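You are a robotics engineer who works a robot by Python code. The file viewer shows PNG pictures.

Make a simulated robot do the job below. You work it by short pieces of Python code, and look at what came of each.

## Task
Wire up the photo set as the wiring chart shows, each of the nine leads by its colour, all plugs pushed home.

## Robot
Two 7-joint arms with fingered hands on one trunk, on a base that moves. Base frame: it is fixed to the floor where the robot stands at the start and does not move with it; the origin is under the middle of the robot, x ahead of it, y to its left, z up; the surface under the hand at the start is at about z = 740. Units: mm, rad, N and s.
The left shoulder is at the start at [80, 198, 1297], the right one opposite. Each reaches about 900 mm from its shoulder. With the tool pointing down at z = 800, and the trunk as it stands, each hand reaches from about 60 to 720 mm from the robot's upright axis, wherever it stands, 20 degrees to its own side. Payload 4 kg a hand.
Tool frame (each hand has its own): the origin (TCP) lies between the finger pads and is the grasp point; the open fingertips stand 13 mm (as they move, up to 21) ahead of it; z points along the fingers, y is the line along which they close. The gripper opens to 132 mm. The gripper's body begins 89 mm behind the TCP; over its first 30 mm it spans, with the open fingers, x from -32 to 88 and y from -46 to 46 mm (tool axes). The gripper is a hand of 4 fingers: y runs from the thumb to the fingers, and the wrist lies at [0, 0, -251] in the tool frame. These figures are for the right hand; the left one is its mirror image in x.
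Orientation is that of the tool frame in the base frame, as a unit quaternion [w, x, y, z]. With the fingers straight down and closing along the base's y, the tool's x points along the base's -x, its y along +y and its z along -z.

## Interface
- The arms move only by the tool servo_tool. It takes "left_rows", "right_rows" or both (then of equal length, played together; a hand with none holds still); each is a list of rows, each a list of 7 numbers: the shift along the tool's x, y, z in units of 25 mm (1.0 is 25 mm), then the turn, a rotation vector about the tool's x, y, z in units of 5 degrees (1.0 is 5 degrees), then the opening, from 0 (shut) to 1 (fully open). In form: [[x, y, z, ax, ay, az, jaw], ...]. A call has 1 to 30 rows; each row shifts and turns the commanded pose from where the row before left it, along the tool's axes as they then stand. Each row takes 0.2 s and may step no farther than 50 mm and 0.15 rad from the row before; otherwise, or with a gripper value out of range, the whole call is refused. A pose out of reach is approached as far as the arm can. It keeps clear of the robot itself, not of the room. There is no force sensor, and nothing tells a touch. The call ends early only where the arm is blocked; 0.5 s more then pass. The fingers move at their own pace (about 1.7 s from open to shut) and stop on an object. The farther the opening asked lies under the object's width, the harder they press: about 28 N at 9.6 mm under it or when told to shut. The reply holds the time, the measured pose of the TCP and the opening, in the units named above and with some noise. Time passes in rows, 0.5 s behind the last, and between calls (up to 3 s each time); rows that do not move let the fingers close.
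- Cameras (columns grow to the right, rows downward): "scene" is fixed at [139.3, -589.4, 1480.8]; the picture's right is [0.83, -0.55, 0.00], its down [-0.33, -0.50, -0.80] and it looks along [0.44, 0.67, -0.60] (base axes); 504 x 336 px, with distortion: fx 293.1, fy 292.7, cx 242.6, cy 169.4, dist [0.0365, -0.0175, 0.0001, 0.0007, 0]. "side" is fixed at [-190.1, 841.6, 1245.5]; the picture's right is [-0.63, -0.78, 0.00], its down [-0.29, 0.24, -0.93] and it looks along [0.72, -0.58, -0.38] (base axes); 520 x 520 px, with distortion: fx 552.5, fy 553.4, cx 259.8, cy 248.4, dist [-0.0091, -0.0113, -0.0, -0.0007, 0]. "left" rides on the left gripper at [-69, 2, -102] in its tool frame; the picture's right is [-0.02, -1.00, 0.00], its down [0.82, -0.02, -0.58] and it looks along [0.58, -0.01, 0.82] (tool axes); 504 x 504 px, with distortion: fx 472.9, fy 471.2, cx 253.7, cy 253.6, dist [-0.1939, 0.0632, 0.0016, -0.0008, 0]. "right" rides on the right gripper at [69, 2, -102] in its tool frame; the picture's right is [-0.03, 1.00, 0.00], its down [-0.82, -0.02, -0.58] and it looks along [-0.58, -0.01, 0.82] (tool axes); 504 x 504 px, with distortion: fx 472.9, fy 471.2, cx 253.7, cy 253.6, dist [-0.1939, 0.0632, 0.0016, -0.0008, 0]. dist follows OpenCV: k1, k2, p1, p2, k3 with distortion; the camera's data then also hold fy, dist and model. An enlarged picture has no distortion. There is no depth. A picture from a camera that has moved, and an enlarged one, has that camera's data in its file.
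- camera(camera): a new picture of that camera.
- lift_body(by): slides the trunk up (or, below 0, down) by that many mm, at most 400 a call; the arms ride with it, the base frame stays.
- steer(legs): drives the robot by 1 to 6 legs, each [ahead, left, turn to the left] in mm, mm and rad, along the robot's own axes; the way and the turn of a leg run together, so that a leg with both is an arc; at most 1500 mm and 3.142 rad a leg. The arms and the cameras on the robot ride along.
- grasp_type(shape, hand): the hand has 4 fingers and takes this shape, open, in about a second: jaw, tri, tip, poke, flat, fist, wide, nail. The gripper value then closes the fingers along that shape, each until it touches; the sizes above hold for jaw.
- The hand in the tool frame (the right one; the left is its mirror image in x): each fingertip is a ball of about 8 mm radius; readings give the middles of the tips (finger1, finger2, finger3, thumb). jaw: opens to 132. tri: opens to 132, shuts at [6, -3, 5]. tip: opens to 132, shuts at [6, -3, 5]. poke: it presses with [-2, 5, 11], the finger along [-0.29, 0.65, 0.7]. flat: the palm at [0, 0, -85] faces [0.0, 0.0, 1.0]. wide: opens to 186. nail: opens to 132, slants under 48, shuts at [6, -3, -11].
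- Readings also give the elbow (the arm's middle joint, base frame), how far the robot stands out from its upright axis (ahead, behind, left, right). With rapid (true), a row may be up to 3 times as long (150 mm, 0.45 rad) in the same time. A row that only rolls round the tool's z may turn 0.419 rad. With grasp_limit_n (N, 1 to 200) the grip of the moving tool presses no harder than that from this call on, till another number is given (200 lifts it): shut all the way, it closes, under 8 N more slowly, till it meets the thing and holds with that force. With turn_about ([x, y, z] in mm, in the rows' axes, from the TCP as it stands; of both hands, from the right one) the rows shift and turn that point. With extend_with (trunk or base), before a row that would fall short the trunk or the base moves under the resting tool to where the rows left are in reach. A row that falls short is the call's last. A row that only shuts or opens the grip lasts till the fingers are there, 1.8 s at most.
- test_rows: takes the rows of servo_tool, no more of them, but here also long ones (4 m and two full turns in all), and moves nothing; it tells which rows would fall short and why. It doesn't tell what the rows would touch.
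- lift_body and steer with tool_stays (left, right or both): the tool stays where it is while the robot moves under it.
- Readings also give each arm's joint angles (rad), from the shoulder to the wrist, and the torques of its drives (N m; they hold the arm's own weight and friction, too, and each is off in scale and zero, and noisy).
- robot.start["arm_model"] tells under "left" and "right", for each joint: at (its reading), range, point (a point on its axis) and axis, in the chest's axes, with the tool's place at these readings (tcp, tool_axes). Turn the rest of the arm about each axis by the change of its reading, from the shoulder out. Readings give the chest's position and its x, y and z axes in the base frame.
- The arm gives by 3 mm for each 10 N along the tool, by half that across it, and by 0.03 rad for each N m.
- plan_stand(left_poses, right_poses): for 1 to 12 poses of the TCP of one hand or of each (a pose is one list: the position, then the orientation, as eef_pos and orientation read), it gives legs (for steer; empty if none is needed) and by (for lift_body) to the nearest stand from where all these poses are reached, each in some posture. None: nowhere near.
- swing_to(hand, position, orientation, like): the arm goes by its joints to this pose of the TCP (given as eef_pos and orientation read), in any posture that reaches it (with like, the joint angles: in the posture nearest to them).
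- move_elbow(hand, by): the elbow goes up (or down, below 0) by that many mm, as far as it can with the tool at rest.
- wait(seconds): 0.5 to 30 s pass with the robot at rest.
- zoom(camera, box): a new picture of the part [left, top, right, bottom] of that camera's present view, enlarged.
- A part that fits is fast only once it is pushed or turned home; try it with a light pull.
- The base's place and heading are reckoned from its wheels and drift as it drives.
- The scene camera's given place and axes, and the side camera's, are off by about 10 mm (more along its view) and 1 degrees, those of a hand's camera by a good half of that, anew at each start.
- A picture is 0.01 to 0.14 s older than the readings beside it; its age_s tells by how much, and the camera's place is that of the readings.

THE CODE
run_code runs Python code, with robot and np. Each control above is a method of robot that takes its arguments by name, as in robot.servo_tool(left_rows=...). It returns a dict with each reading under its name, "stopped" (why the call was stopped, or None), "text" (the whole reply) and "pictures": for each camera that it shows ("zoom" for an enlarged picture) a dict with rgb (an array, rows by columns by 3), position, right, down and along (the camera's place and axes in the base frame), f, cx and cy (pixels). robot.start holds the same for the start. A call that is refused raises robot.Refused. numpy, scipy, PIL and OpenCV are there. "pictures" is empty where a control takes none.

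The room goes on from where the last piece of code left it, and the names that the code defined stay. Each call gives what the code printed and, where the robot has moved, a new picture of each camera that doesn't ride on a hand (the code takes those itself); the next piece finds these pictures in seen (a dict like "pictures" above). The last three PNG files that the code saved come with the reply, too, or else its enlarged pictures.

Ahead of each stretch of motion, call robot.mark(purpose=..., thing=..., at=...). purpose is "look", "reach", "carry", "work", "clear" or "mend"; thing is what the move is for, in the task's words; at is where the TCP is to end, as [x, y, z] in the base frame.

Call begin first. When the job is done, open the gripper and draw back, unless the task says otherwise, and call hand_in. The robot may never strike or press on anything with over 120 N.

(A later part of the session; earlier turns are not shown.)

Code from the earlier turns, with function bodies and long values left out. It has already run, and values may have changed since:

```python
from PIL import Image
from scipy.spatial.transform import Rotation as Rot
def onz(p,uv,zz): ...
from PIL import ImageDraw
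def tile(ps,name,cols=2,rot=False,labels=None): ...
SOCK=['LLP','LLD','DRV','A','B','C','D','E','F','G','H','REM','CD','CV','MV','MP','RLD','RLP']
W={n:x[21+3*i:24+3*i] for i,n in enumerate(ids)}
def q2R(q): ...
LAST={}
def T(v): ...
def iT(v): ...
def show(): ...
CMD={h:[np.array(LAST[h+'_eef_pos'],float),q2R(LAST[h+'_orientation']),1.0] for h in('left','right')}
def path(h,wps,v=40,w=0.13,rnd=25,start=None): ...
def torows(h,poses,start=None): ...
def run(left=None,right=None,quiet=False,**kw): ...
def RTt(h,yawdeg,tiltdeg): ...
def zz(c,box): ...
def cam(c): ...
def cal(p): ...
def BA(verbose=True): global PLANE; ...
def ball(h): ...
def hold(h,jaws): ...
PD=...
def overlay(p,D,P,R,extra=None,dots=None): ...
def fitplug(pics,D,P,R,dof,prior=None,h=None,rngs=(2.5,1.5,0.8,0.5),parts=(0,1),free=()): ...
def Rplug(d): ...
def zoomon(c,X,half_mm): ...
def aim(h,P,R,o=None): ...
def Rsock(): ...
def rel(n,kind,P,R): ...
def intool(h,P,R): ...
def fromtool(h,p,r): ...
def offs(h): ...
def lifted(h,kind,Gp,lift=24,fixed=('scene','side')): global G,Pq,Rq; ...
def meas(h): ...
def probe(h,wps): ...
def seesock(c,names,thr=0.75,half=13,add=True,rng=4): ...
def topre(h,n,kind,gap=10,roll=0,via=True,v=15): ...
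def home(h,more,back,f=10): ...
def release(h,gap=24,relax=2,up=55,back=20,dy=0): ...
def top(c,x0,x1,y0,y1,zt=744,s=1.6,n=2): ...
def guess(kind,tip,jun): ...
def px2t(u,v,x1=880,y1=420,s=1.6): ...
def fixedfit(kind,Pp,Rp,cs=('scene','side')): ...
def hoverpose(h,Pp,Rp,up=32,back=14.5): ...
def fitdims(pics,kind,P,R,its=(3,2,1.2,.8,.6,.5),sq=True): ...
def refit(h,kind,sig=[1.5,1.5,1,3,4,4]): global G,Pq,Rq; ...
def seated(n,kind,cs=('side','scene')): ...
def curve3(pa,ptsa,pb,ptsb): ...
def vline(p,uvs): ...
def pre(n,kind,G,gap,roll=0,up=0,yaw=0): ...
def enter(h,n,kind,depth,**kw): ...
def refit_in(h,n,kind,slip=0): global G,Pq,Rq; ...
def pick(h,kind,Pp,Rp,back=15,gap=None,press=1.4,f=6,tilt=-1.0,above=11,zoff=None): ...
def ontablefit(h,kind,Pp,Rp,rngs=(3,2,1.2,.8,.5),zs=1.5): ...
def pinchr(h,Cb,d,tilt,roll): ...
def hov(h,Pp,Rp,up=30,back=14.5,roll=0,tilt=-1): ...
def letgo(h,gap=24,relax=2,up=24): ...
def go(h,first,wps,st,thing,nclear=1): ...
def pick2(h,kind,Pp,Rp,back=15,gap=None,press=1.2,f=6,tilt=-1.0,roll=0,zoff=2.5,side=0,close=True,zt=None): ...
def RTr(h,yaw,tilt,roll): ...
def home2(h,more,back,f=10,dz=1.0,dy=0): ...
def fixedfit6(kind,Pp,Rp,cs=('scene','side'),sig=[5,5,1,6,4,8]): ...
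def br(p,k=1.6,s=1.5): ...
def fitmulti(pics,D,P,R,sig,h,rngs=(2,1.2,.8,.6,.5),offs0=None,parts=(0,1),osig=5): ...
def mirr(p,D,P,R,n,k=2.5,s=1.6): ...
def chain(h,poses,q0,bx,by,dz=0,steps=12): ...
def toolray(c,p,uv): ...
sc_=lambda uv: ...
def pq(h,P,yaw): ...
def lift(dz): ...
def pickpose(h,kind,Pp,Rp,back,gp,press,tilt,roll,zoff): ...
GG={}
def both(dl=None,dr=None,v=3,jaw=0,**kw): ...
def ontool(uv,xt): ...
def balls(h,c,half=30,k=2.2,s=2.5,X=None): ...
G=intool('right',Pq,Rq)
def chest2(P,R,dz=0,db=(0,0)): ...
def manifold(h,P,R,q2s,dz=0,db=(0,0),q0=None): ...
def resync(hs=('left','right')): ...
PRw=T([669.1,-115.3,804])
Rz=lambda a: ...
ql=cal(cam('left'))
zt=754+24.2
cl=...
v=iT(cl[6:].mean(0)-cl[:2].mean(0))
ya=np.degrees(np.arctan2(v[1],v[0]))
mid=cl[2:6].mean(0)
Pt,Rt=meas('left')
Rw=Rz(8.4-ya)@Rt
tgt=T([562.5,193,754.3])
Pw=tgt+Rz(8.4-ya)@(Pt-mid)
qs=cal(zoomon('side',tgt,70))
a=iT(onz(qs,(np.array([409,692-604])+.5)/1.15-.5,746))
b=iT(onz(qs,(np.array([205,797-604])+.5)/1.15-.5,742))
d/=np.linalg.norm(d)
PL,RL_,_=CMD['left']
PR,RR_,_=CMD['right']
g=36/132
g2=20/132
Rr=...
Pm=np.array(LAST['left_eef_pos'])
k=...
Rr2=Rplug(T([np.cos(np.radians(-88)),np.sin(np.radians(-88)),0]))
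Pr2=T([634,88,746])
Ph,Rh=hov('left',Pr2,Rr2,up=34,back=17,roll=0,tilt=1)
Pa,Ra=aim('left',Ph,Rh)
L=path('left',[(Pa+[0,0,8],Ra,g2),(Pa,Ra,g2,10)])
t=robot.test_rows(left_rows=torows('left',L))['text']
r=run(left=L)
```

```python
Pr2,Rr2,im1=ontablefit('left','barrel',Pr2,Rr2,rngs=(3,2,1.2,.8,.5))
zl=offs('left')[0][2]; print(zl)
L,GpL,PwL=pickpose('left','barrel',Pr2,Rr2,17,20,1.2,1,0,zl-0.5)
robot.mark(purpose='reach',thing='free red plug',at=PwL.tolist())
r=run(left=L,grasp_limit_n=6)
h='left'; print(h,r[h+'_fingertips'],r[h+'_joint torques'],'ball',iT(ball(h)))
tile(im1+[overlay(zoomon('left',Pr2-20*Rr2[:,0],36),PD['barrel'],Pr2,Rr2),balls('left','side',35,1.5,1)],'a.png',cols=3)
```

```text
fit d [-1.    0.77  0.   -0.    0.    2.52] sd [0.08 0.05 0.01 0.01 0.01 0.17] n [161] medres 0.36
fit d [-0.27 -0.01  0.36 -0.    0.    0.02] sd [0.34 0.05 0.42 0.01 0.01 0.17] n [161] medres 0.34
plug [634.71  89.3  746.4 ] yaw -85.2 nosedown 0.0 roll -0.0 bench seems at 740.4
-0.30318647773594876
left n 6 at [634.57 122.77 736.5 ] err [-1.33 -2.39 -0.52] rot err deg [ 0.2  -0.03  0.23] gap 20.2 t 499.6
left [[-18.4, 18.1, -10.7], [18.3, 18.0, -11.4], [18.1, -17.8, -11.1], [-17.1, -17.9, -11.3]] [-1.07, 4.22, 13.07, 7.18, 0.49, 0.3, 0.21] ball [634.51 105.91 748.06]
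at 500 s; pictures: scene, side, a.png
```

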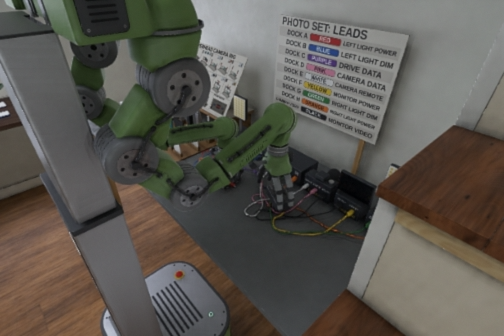

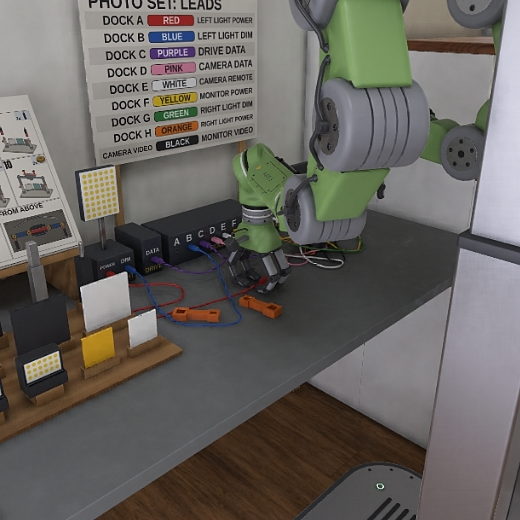

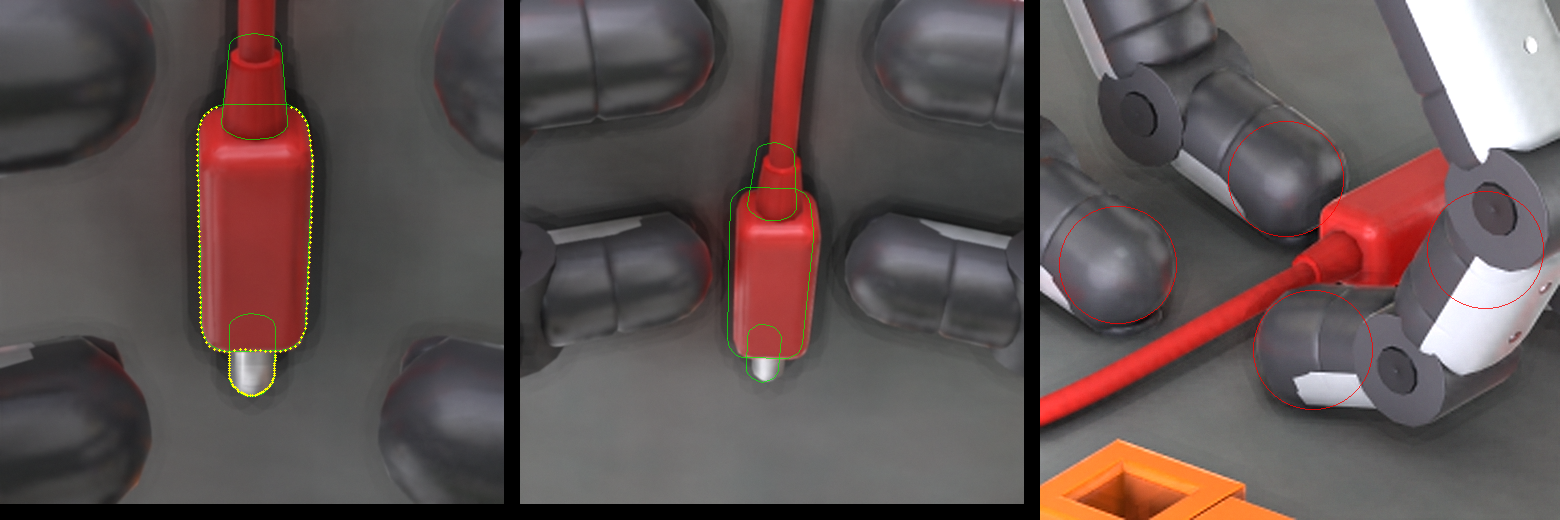

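```python
h='left'
r=run(left=hold(h,[0,0,0,0]),quiet=True,grasp_limit_n=6); print(r[h+'_fingertips'],r[h+'_joint torques'])
robot.mark(purpose='carry',thing='red plug to dock A',at=(CMD[h][0]+[0,0,24]).tolist())
lifted(h,'barrel',GpL,lift=24,fixed=('side',)); GG[h]=G
```

```text
[[-18.2, 6.8, -10.1], [17.3, 14.1, -11.3], [17.6, -11.8, -10.1], [-17.8, -8.0, -10.4]] [-0.53, 4.75, 12.63, 5.89, 0.03, 0.07, 0.19]
left n 5 at [633.65 122.57 758.5 ] err [-2.26 -2.59 -2.52] rot err deg [0.12 0.05 0.06] gap 2.8 t 502.4
[[-17.7, 6.7, -11.5], [17.3, 12.7, -11.2], [16.3, -11.0, -10.5], [-17.9, -9.1, -10.5]]
fit d [ 0.16 -0.56  1.51 -0.68 -0.42 -0.93] sd [0.49 0.06 0.41 1.22 0.64 0.25] n [103] medres 0.12
in tool [35.12  0.56 -9.48] expected [34.94  0.   -7.98] turn [-0.68 -0.42 -0.93]
at 502 s; pictures: scene, side, a.png
```

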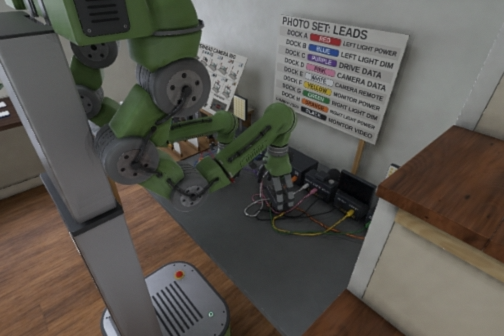

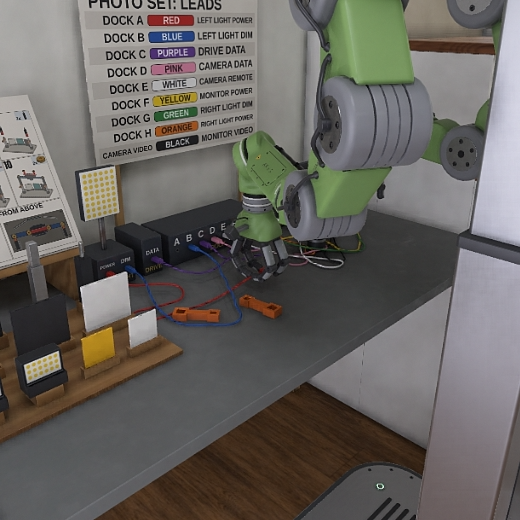

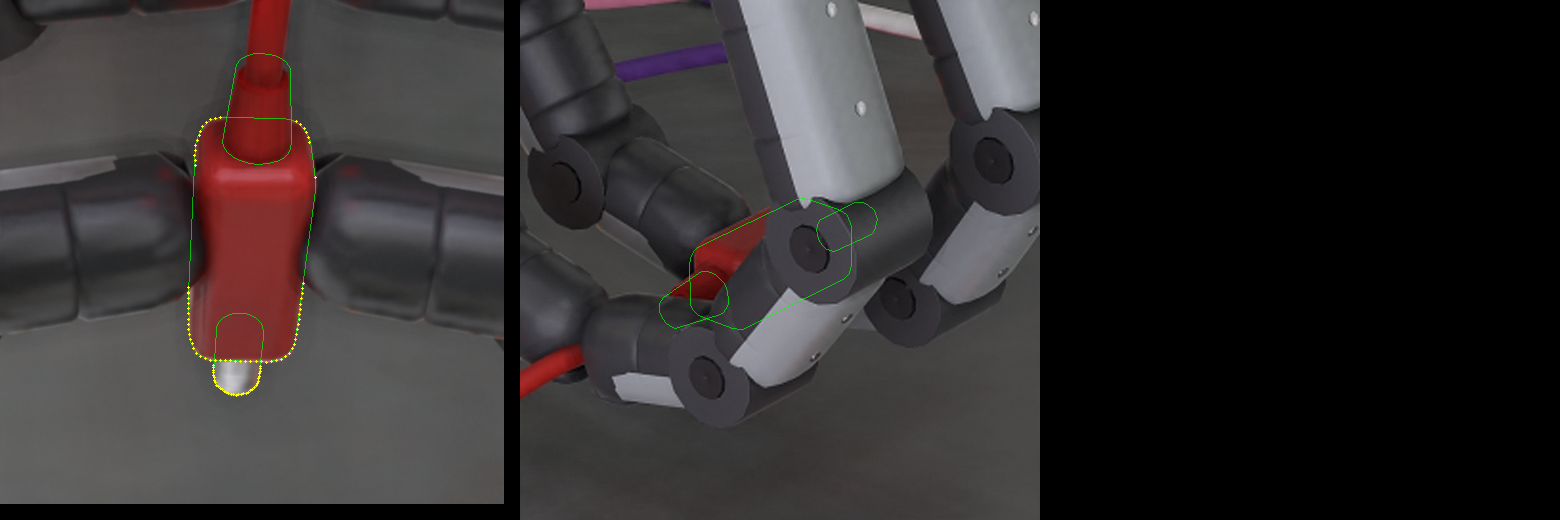

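```python
h='left'; PL,RL_=aim(h,*pre('A','barrel',G,15,roll=-11.5)); print(iT(PL))
L=path(h,[(T([668,116,786]),RTt(h,-65,1),0,15),(T([725,140,794]),RTr(h,-25,1,-6),0,18),(PL+T([-14,-2,14]),RL_,0,14),(PL+T([-6,0,1.5]),RL_,0,8),(PL+[0,0,1],RL_,0,4)])
t=robot.test_rows(left_rows=torows('left',L))['text']; print(t[:100]); assert t.startswith('every')
robot.mark(purpose='carry',thing='red plug to dock A',at=PL.tolist())
r=run(left=L); print(r['text'].count('out of reach'),r['left_fingertips'])
seesock(h,SOCK); BA(False)
Pq,Rq=fromtool(h,*G); pz=zoomon(h,Pq-8*Rq[:,0],27)
Pq,Rq,ims=fitplug([pz],PD['barrel'],Pq,Rq,[1,1,1,3,3,4],h=h,rngs=(1.5,0.8,0.5,0.5)); rel('A','barrel',Pq,Rq); print('in tool',intool(h,Pq,Rq)[0],'was',G[0]); G=GG[h]=intool(h,Pq,Rq)
p=zoomon(h,W['A']+2*Rsock()[:,0],24)
tile([br(ims[0],1.3,1.2),mirr(p,PD['barrel'],Pq,Rq,'A',3,1.2),br(cam(h),1.5,1.2),br(overlay(zoomon('side',Pq,40),PD['barrel'],Pq,Rq,[W['A']]),1.8,1.15),br(zoomon('side',T([660,240,750]),140),1.5,1.15)],'a.png',cols=3)
```

```text
[775.5  177.83 769.69]
every row is in reach
left fingertips at the last pose, as now bent (base frame): [[732.0, 253.0, 78
left n 17 at [772.77 176.36 771.2 ] err [-2.73 -1.47  0.51] rot err deg [-0.03 -0.13  0.36] gap 2.7 t 506.1
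0 [[-17.7, 6.7, -11.5], [17.3, 12.7, -11.2], [16.3, -11.0, -10.5], [-17.9, -9.1, -10.5]]
left sockets score(dy,dz): DRV:- A:0.89(-0.1,0.6) B:- C:-
fit d [-0.43 -0.07  0.4  -0.15  0.5  -0.01] sd [0.45 0.07 0.38 1.2  0.62 0.23] n [104] medres 0.15
tip rel A [-16.23   1.44   4.13] face rel [-25.23   1.41   4.18] yaw 0.2 nosedown 0.3 roll -11.8
in tool [34.69  0.62 -9.89] was [35.12  0.56 -9.48]
at 506 s; pictures: scene, side, a.png
```

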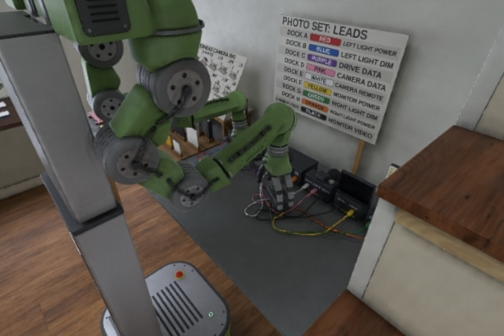

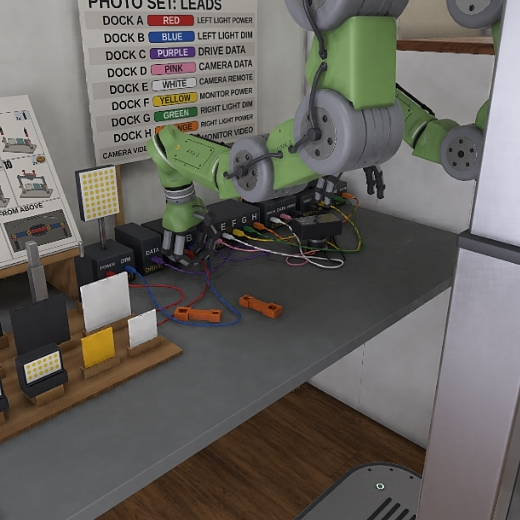

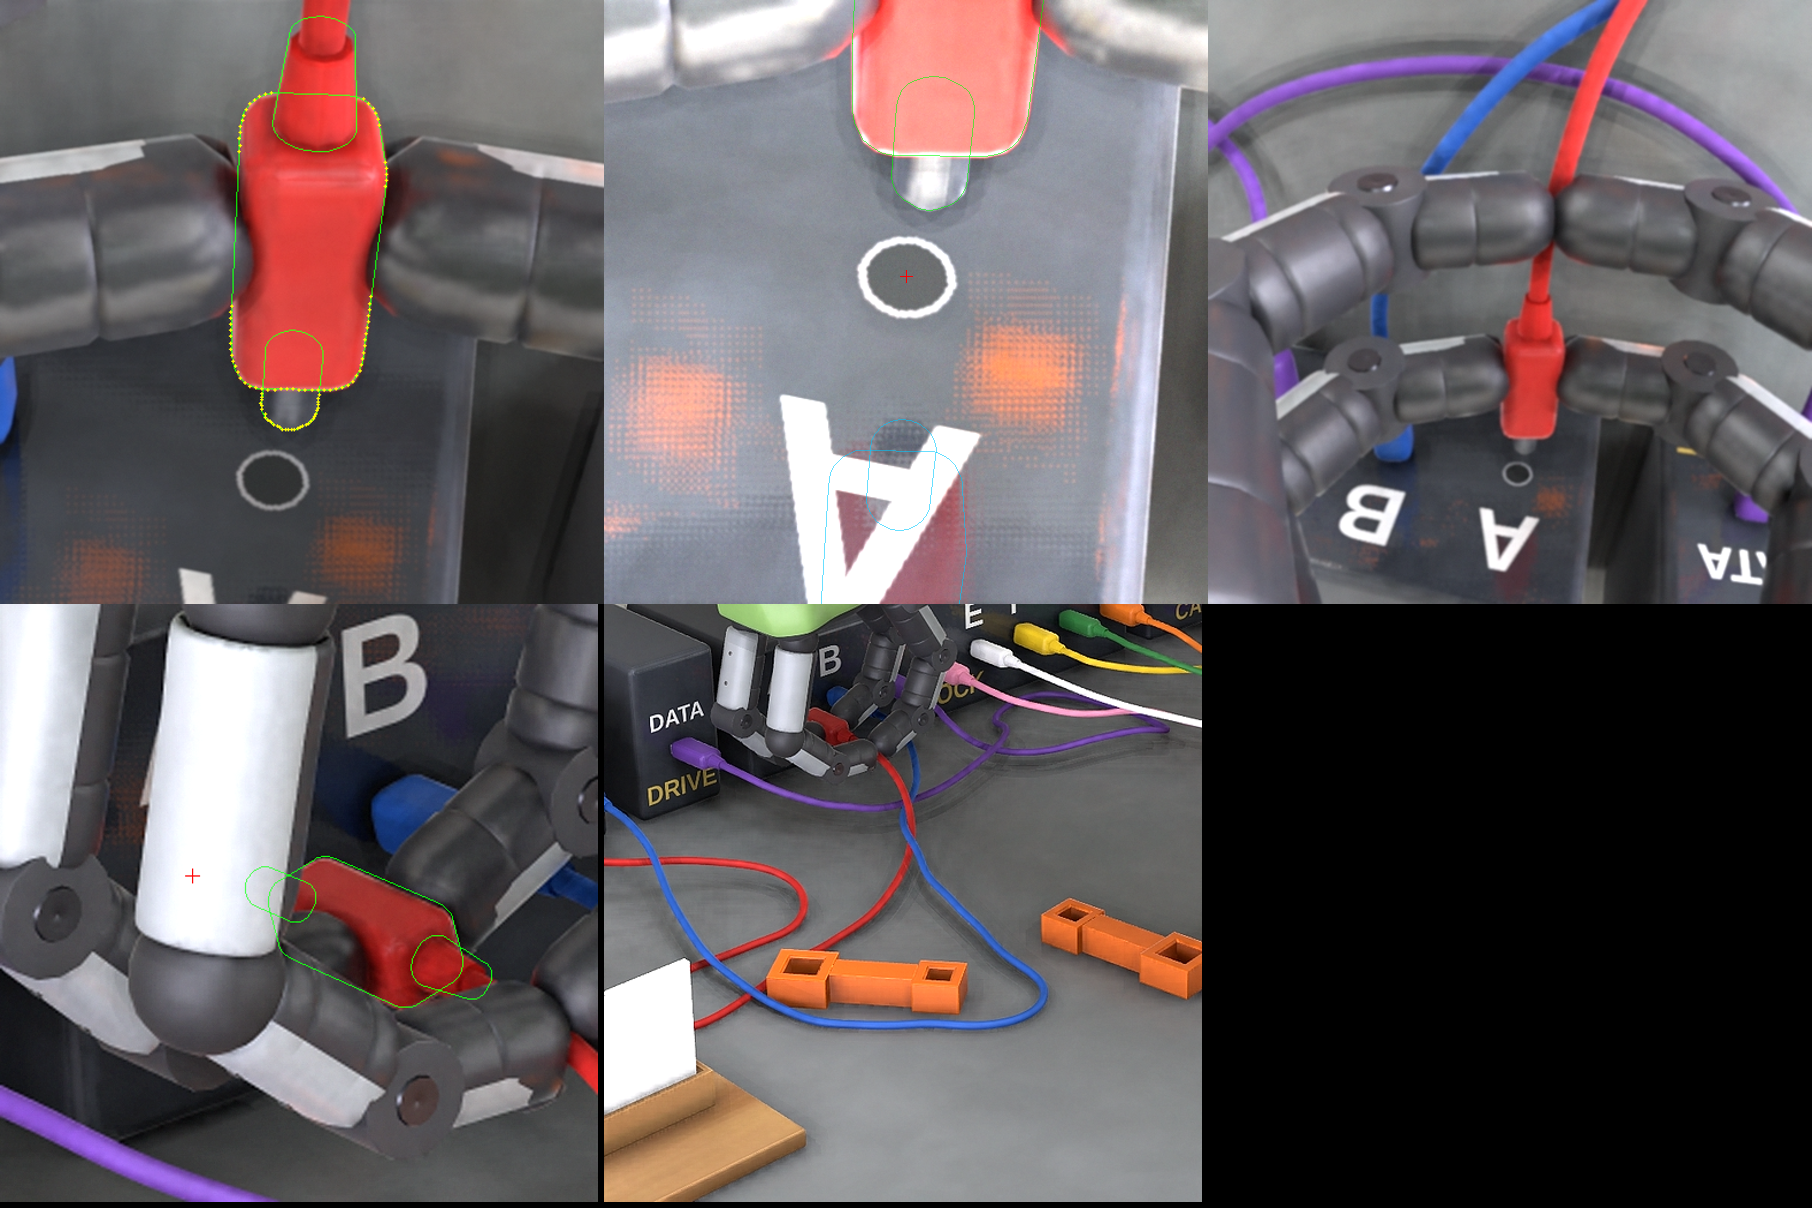

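```python
P1,R1_=aim(h,*pre('A','barrel',G,2.5,roll=-11.8)); P1=P1+[0,0,0.8]
robot.mark(purpose='work',thing='red plug into dock A',at=pre('A','barrel',G,-9,roll=-11.8)[0].tolist())
r=run(left=path(h,[(P1-6*Rsock()[:,0],R1_,0,4),(P1,R1_,0,3)])); print(r['left_fingertips'],r['left_joint torques'])
Pq,Rq=fromtool(h,*G); rel('A','barrel',Pq,Rq); p=zoomon(h,W['A'],12)
tile([br(p,3,1.3),mirr(p,PD['barrel'],Pq,Rq,'A',3,1.3),br(zoomon('side',Pq+T([-10,-20,0]),40),1.8,1.25)],'a.png',cols=3)
```

```text
left n 6 at [788.74 175.23 767.6 ] err [-0.53 -1.25  0.47] rot err deg [-0.14  0.18  0.56] gap 2.7 t 507.7
[[-17.7, 6.7, -11.5], [17.3, 12.7, -11.2], [16.3, -11.0, -10.5], [-17.9, -9.1, -10.5]] [0.17, 10.59, 18.85, 9.06, 0.39, 0.13, 0.14]
tip rel A [-0.05  0.26  0.82] face rel [-9.05  0.22  0.87] yaw 0.2 nosedown 0.3 roll -11.9
at 508 s; pictures: scene, side, a.png
```

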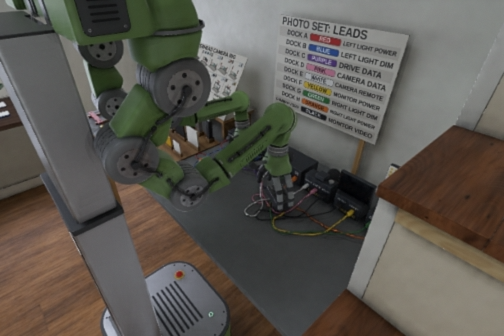

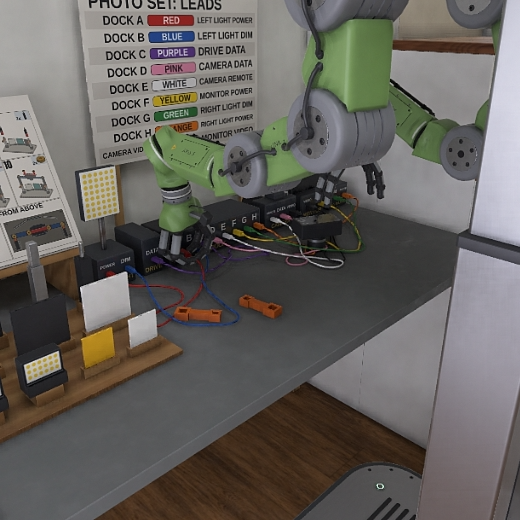

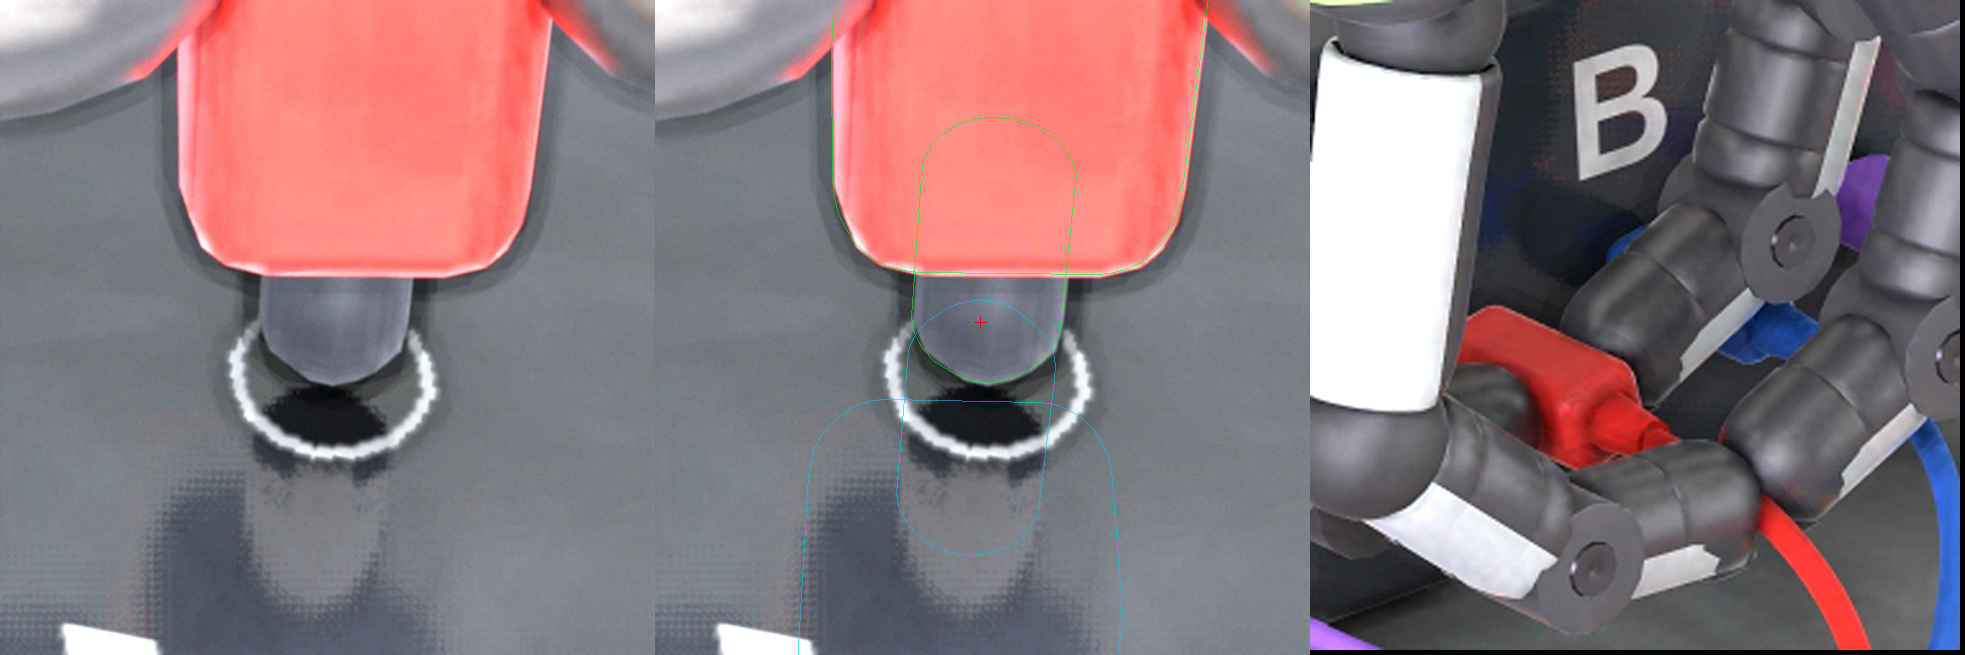

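```python
r=both([[1,0,-0.2],[7,0,0.2]],None,v=2.5,grasp_limit_n=7)
Pq,Rq=fromtool(h,*G); rel('A','barrel',Pq,Rq)
tile([br(overlay(zoomon(h,Pq-12*Rq[:,0],27),PD['barrel'],Pq,Rq),1.6,1.2),br(zoomon(h,Pq+3*Rq[:,0],14),2.5,1.2),br(zoomon('side',Pq+T([-10,-20,0]),40),1.8,1.15)],'a.png',cols=3)
```

```text
left n 5 at [791.47 174.43 766.8 ] err [-5.8  -2.02 -0.33] rot err deg [-0.12  0.24 -0.03] gap 2.4 t 509.0
left [[-17.7, 6.7, -11.5], [18.5, 11.4, -10.6], [16.3, -11.0, -10.5], [-17.9, -9.1, -10.5]] tq [0.64, 14.05, 20.52, 10.22, 0.02, 1.2, 0.13]
tip rel A [ 2.72 -0.98 -0.02] face rel [-6.28 -0.92  0.04] yaw -0.4 nosedown 0.4 roll -11.9
at 509 s; pictures: scene, side, a.png
```

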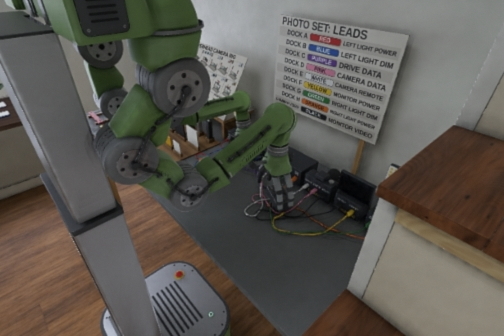

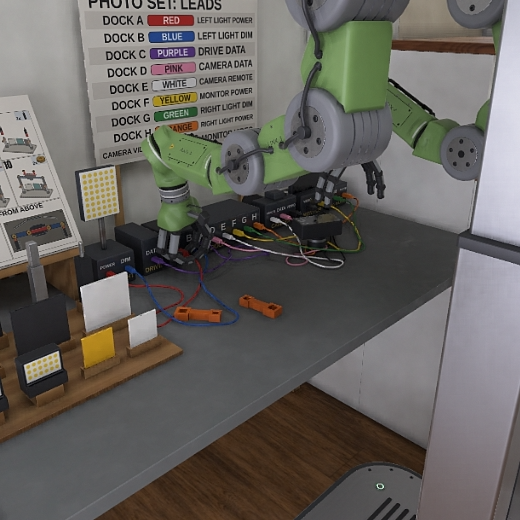

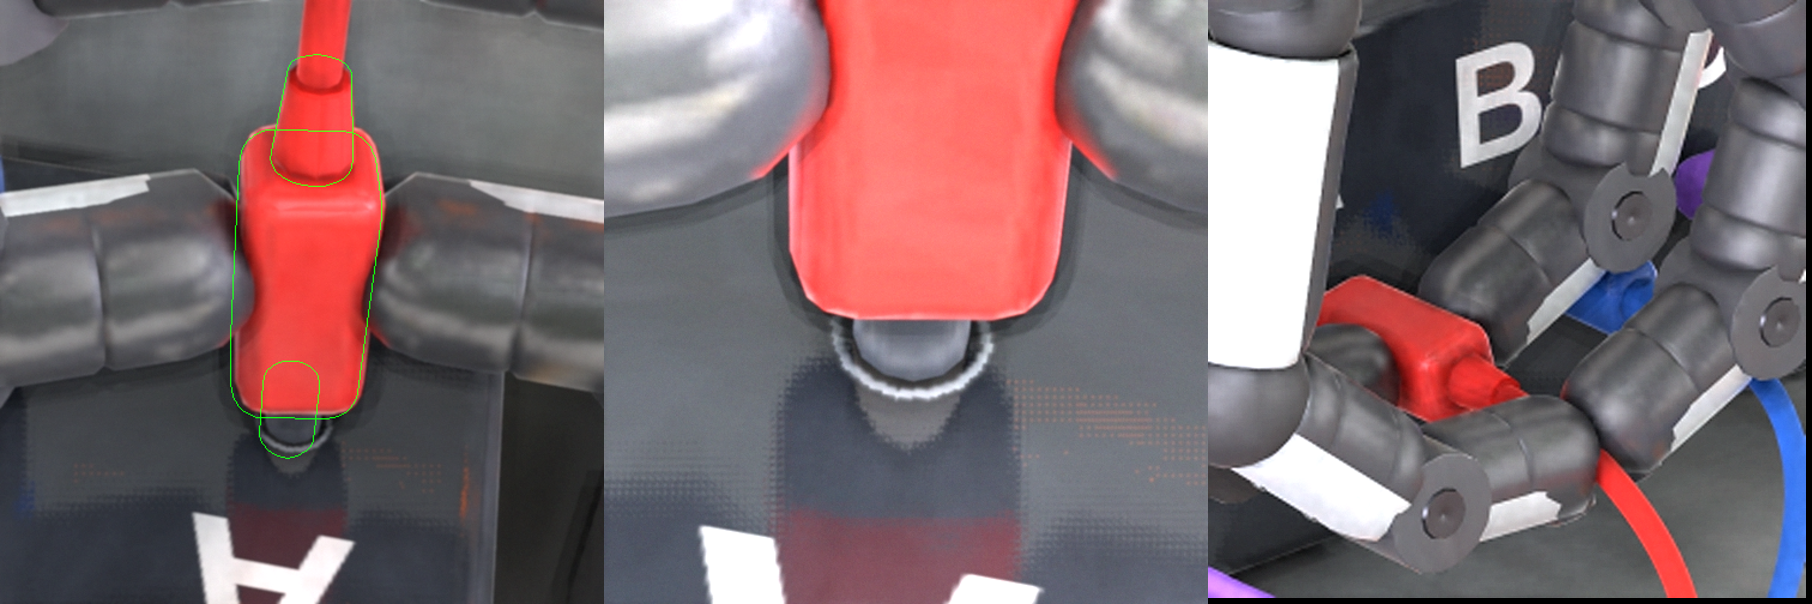

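```python
r=both([[0.5,0.9,0.3],[7.5,0.1,0.3]],None,v=2.0,grasp_limit_n=9)
Pq,Rq=fromtool(h,*G); rel('A','barrel',Pq,Rq)
tile([br(overlay(zoomon(h,Pq-12*Rq[:,0],27),PD['barrel'],Pq,Rq),1.6,1.2),br(zoomon(h,Pq+3*Rq[:,0],14),2.5,1.2),br(zoomon('side',Pq+T([-10,-20,0]),40),1.8,1.15)],'a.png',cols=3)
```

```text
left n 6 at [799.25 175.7  765.9 ] err [-6.02 -1.72 -1.83] rot err deg [-0.24  0.23 -0.14] gap 2.4 t 510.5
left [[-17.7, 6.7, -11.5], [18.5, 11.4, -10.6], [16.3, -11.0, -10.5], [-17.9, -9.1, -10.5]] tq [1.46, 15.53, 22.13, 11.44, -0.52, 1.47, 0.23]
tip rel A [10.49  0.25 -0.92] face rel [ 1.5   0.33 -0.86] yaw -0.5 nosedown 0.4 roll -12.0
at 511 s; pictures: scene, side, a.png
```

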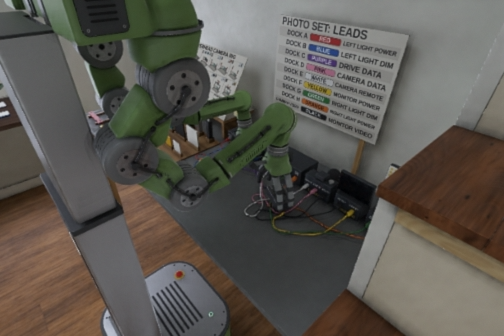

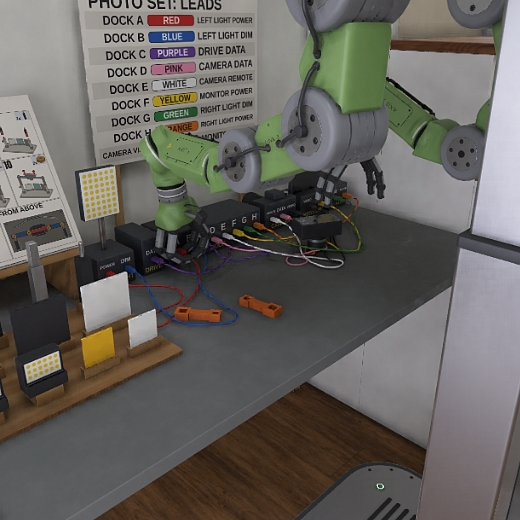

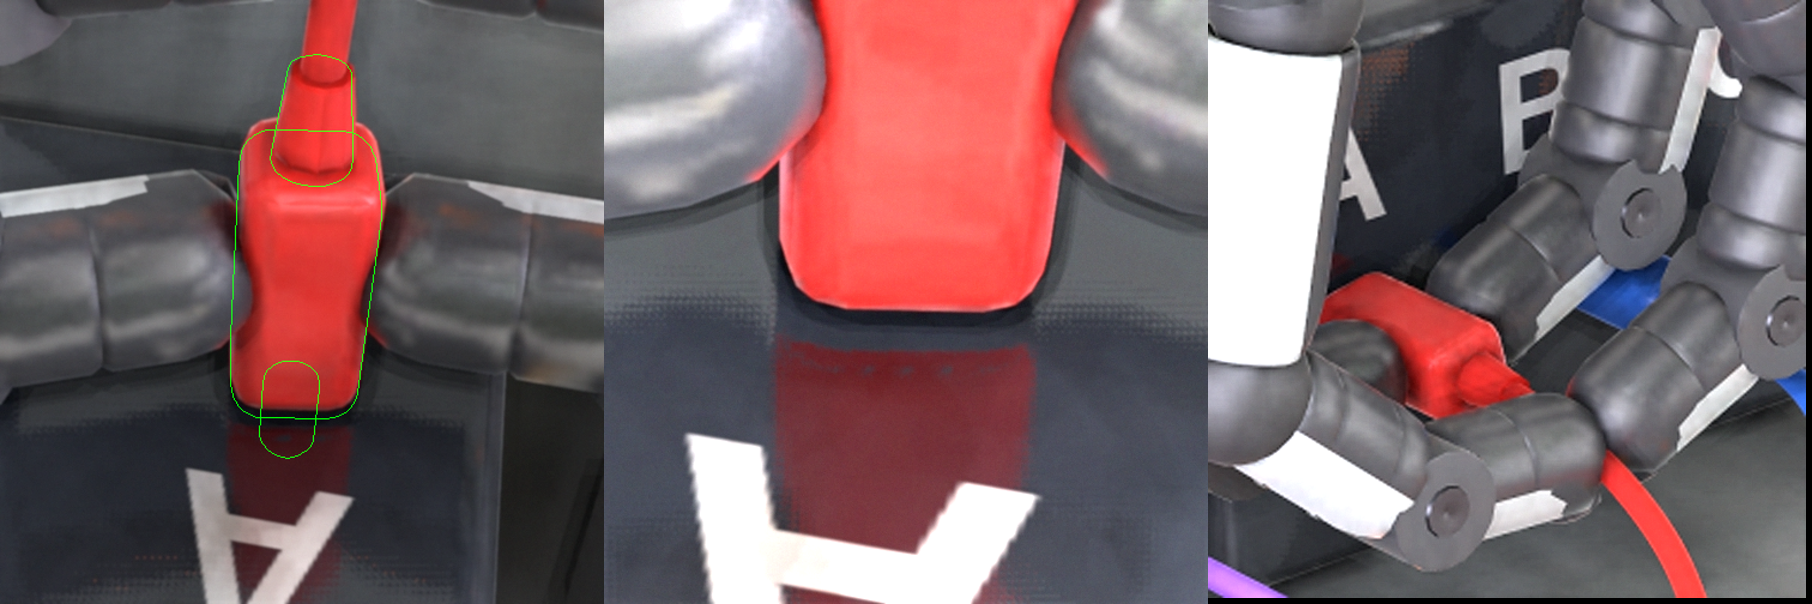

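```python
r=both([[3.0,-0.2,0.8]],None,v=2.0,grasp_limit_n=9)
Pq,Rq=fromtool(h,*G); rel('A','barrel',Pq,Rq); a=br(zoomon(h,Pq+1*Rq[:,0],14),2.5,1.2)
r=both([[-11,-0.4,-0.3]],None,v=3)
Pq,Rq=fromtool(h,*G); rel('A','barrel',Pq,Rq); b=br(zoomon(h,Pq+1*Rq[:,0],14),2.5,1.2)
tile([a,b],'a.png',cols=2)
```

```text
left n 2 at [799.76 176.65 766.1 ] err [-8.52 -0.56 -2.43] rot err deg [-0.12  0.23 -0.14] gap 2.4 t 511.4
left [[-17.7, 6.7, -11.5], [18.5, 11.4, -10.6], [16.3, -11.0, -10.5], [-17.9, -9.1, -10.5]] tq [1.7, 17.19, 23.92, 13.07, -0.71, 2.02, 0.21]
tip rel A [11.    1.18 -0.71] face rel [ 2.    1.26 -0.66] yaw -0.5 nosedown 0.4 roll -11.9
left n 6 at [798.49 176.08 766.6 ] err [ 1.22 -0.77 -1.63] rot err deg [-0.13  0.14  0.1 ] gap 2.2 t 512.7
left [[-17.7, 6.7, -11.5], [18.5, 11.4, -10.6], [16.3, -11.0, -10.5], [-17.9, -9.1, -10.5]] tq [-0.44, 10.03, 17.55, 8.29, 0.67, -0.4, 0.12]
tip rel A [ 9.71  0.79 -0.14] face rel [ 0.71  0.83 -0.1 ] yaw -0.3 nosedown 0.3 roll -11.9
at 513 s; pictures: scene, side, a.png
```

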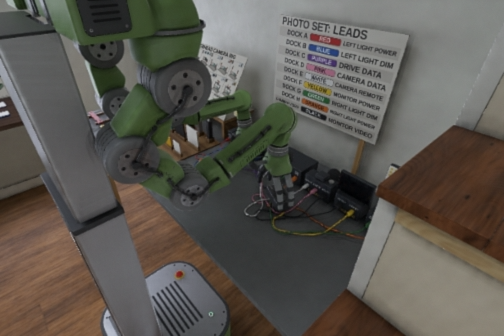

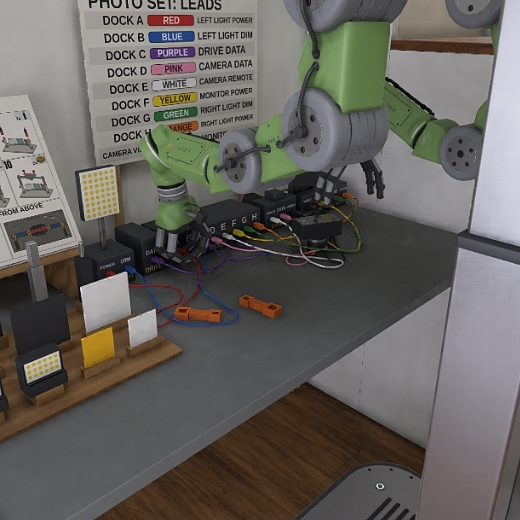

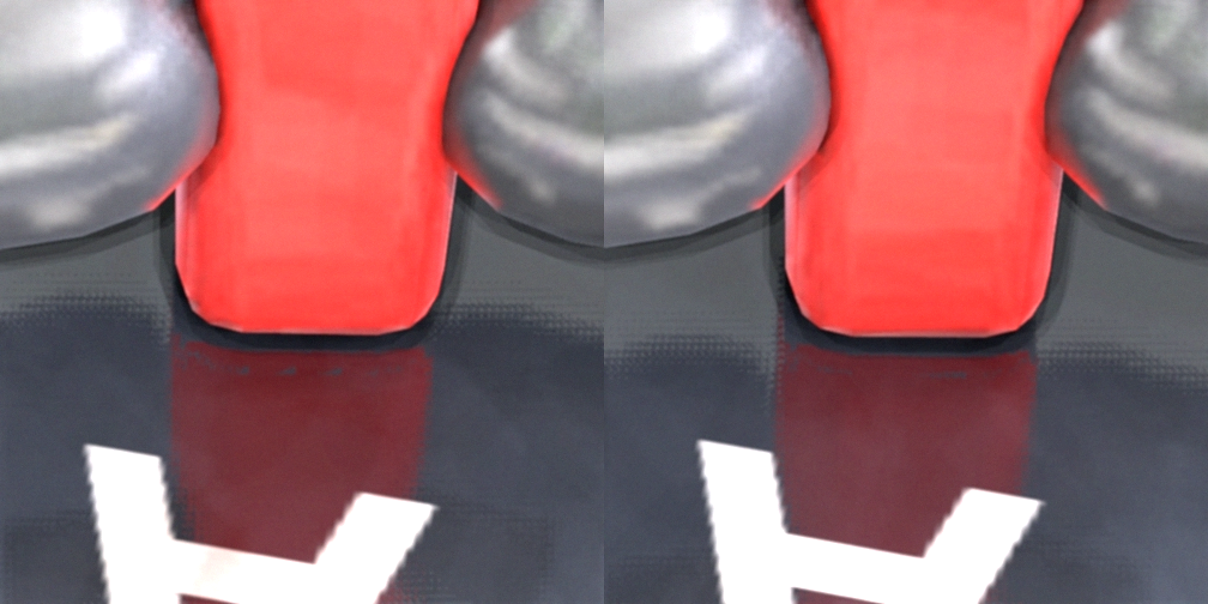

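```python
f1,w1,s1=letgo('left',gap=20,relax=2,up=32)
Pe=T([700,205,890])
L=f1+path('left',w1+[(T([765,192,845]),RTr('left',0,0,-5),20/132,20),(Pe,RTt('left',0,0),1.0,14)],start=s1)
t=robot.test_rows(left_rows=torows('left',L))['text']; print(t[:100]); assert t.startswith('every')
robot.mark(purpose='clear',thing='red plug in dock A',at=Pe.tolist())
r=run(left=L); show()
tile([br(cam('left'),1.6,1.8),br(cam('right'),1.6,1.8)],'a.png')
tile([zz('side',[80,170,380,350]),zz('scene',[200,120,380,250])],'b.png')
```

```text
every row is in reach
left fingertips at the last pose, as now bent (base frame): [[654.0, 270.0, 90
left n 16 at [696.94 204.21 889.9 ] err [-3.06 -0.79 -0.1 ] rot err deg [-0.23 -0.1   0.1 ] gap 101.0 t 516.4
left [696.94 204.21 889.9 ] x [1. 0. 0.] z [ 0. -0. -1.] gap 101.0 q [-0.23 -0.54  1.53  0.88  0.9  -2.38 -0.45]
right [ 610.23 -144.76  881.9 ] x [-0.95  0.33  0.  ] z [-0. -0. -1.] gap 126.7 q [ 0.13 -0.77  1.23  1.55  1.99  2.7   0.63]
t 516.4 stopped None base [235.6, 118.4, 0.107] chest [239.8, 115.2, 1291.4]
at 517 s; pictures: scene, side, a.png, b.png
```

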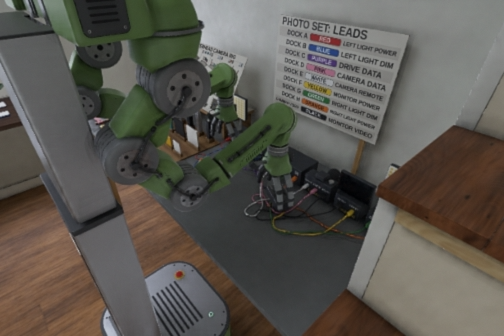

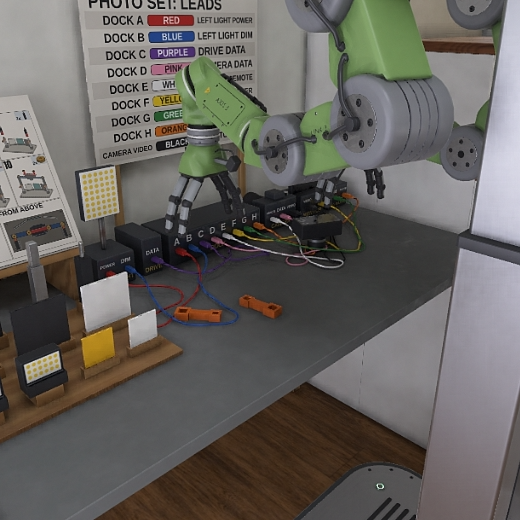

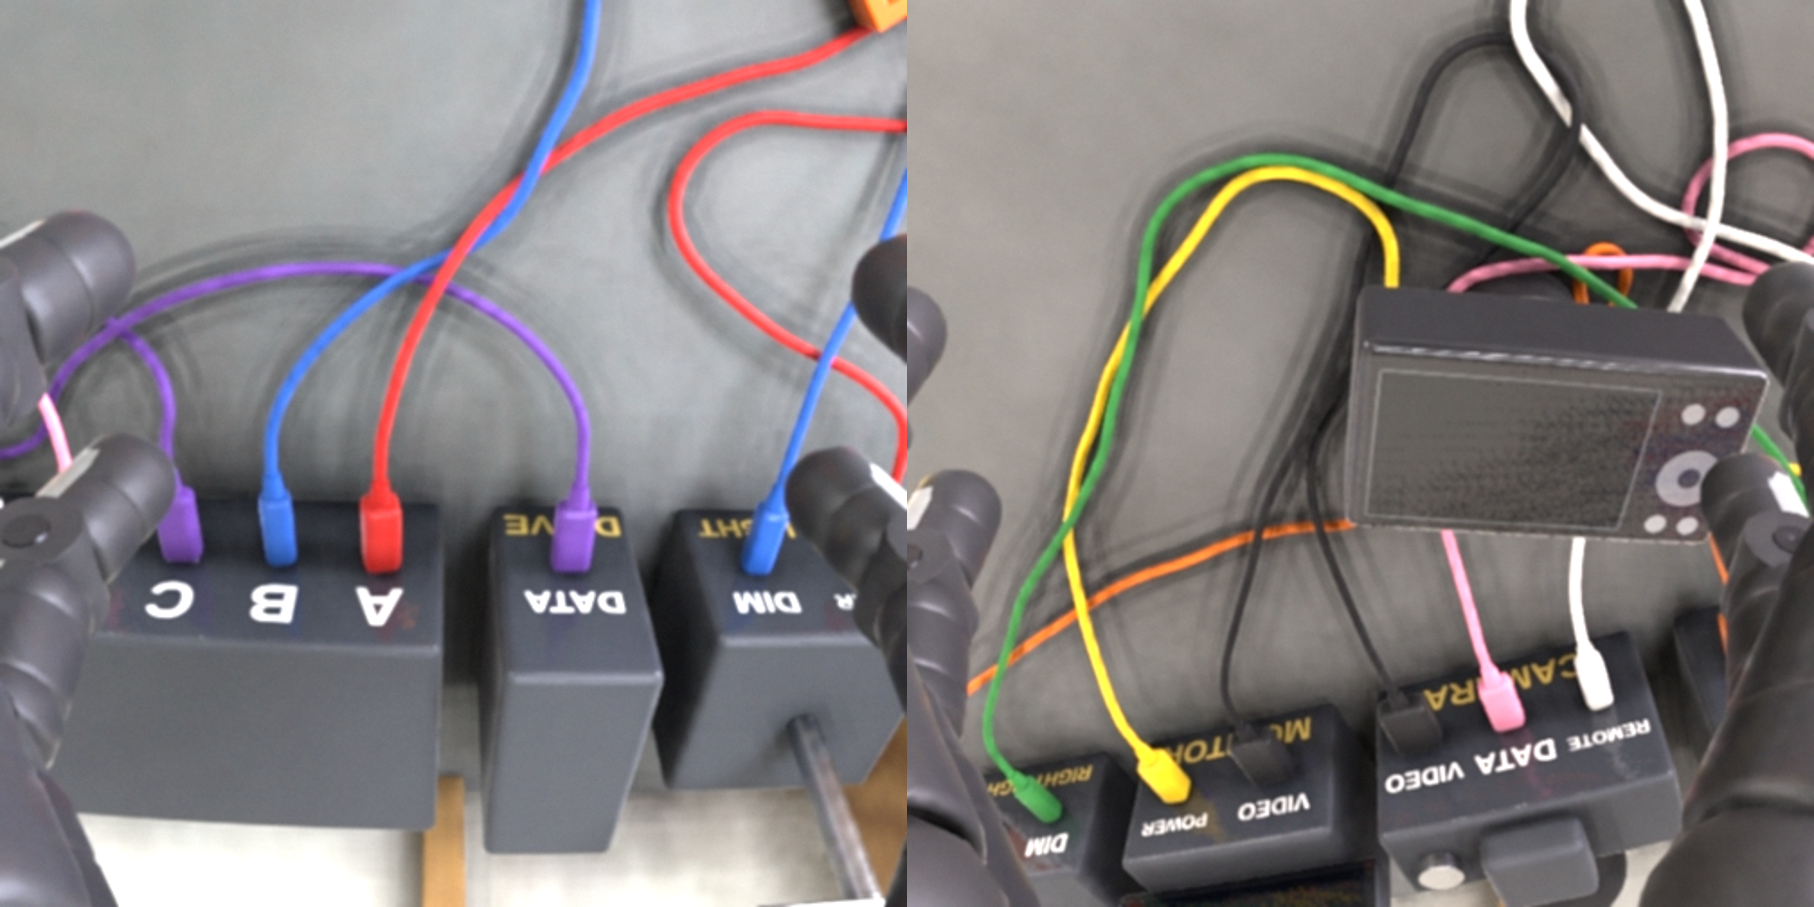

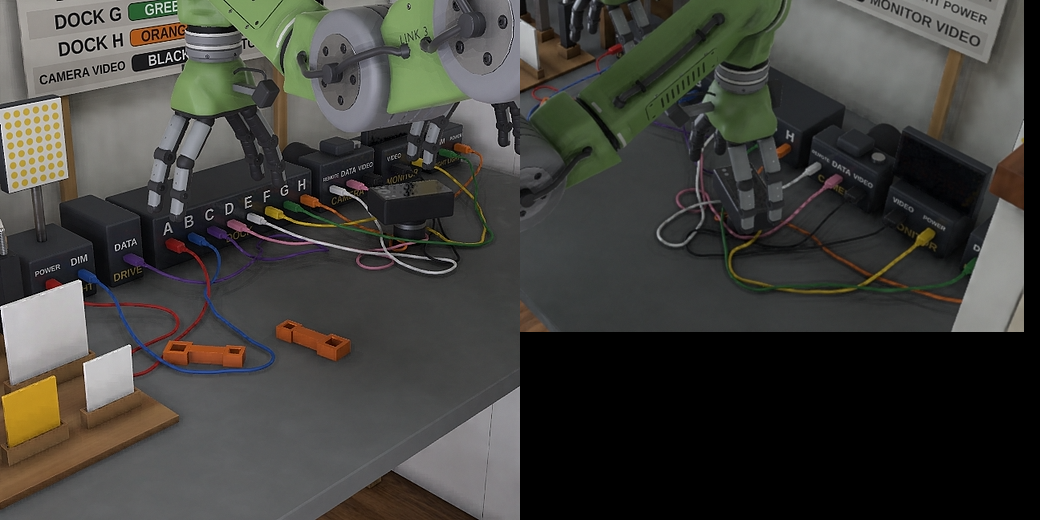

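```python
KIND=dict(LLP='barrel',LLD='jack',DRV='usb',A='barrel',B='jack',C='usb',D='usb',E='wjack',F='barrel',G='jack',H='barrel',REM='wjack',CD='usb',CV='hdmi',MV='hdmi',MP='barrel',RLD='jack',RLP='barrel')
def lab(a,t):
    im=Image.fromarray(a); ImageDraw.Draw(im).text((4,4),t,fill=(255,255,0)); return np.array(im)
out=[lab(br(overlay(zoomon('side',W[n]-12*Rsock()[:,0],24),PD[KIND[n]],W[n],Rsock()),1.9,0.63),n) for n in SOCK]
tile(out,'a.png',cols=6)
out=[]
for c,ns in(('left',['LLD','DRV','A','B','C']),('right',['REM','CD','CV','MV','MP','RLD'])):
    for n in ns: out.append(lab(br(zoomon(c,W[n]-3*Rsock()[:,0],16),2.6 if n in('CV','MV') else 2.0,0.95),n))
tile(out,'b.png',cols=4)
```

```text
at 517 s; pictures: a.png, b.png
```

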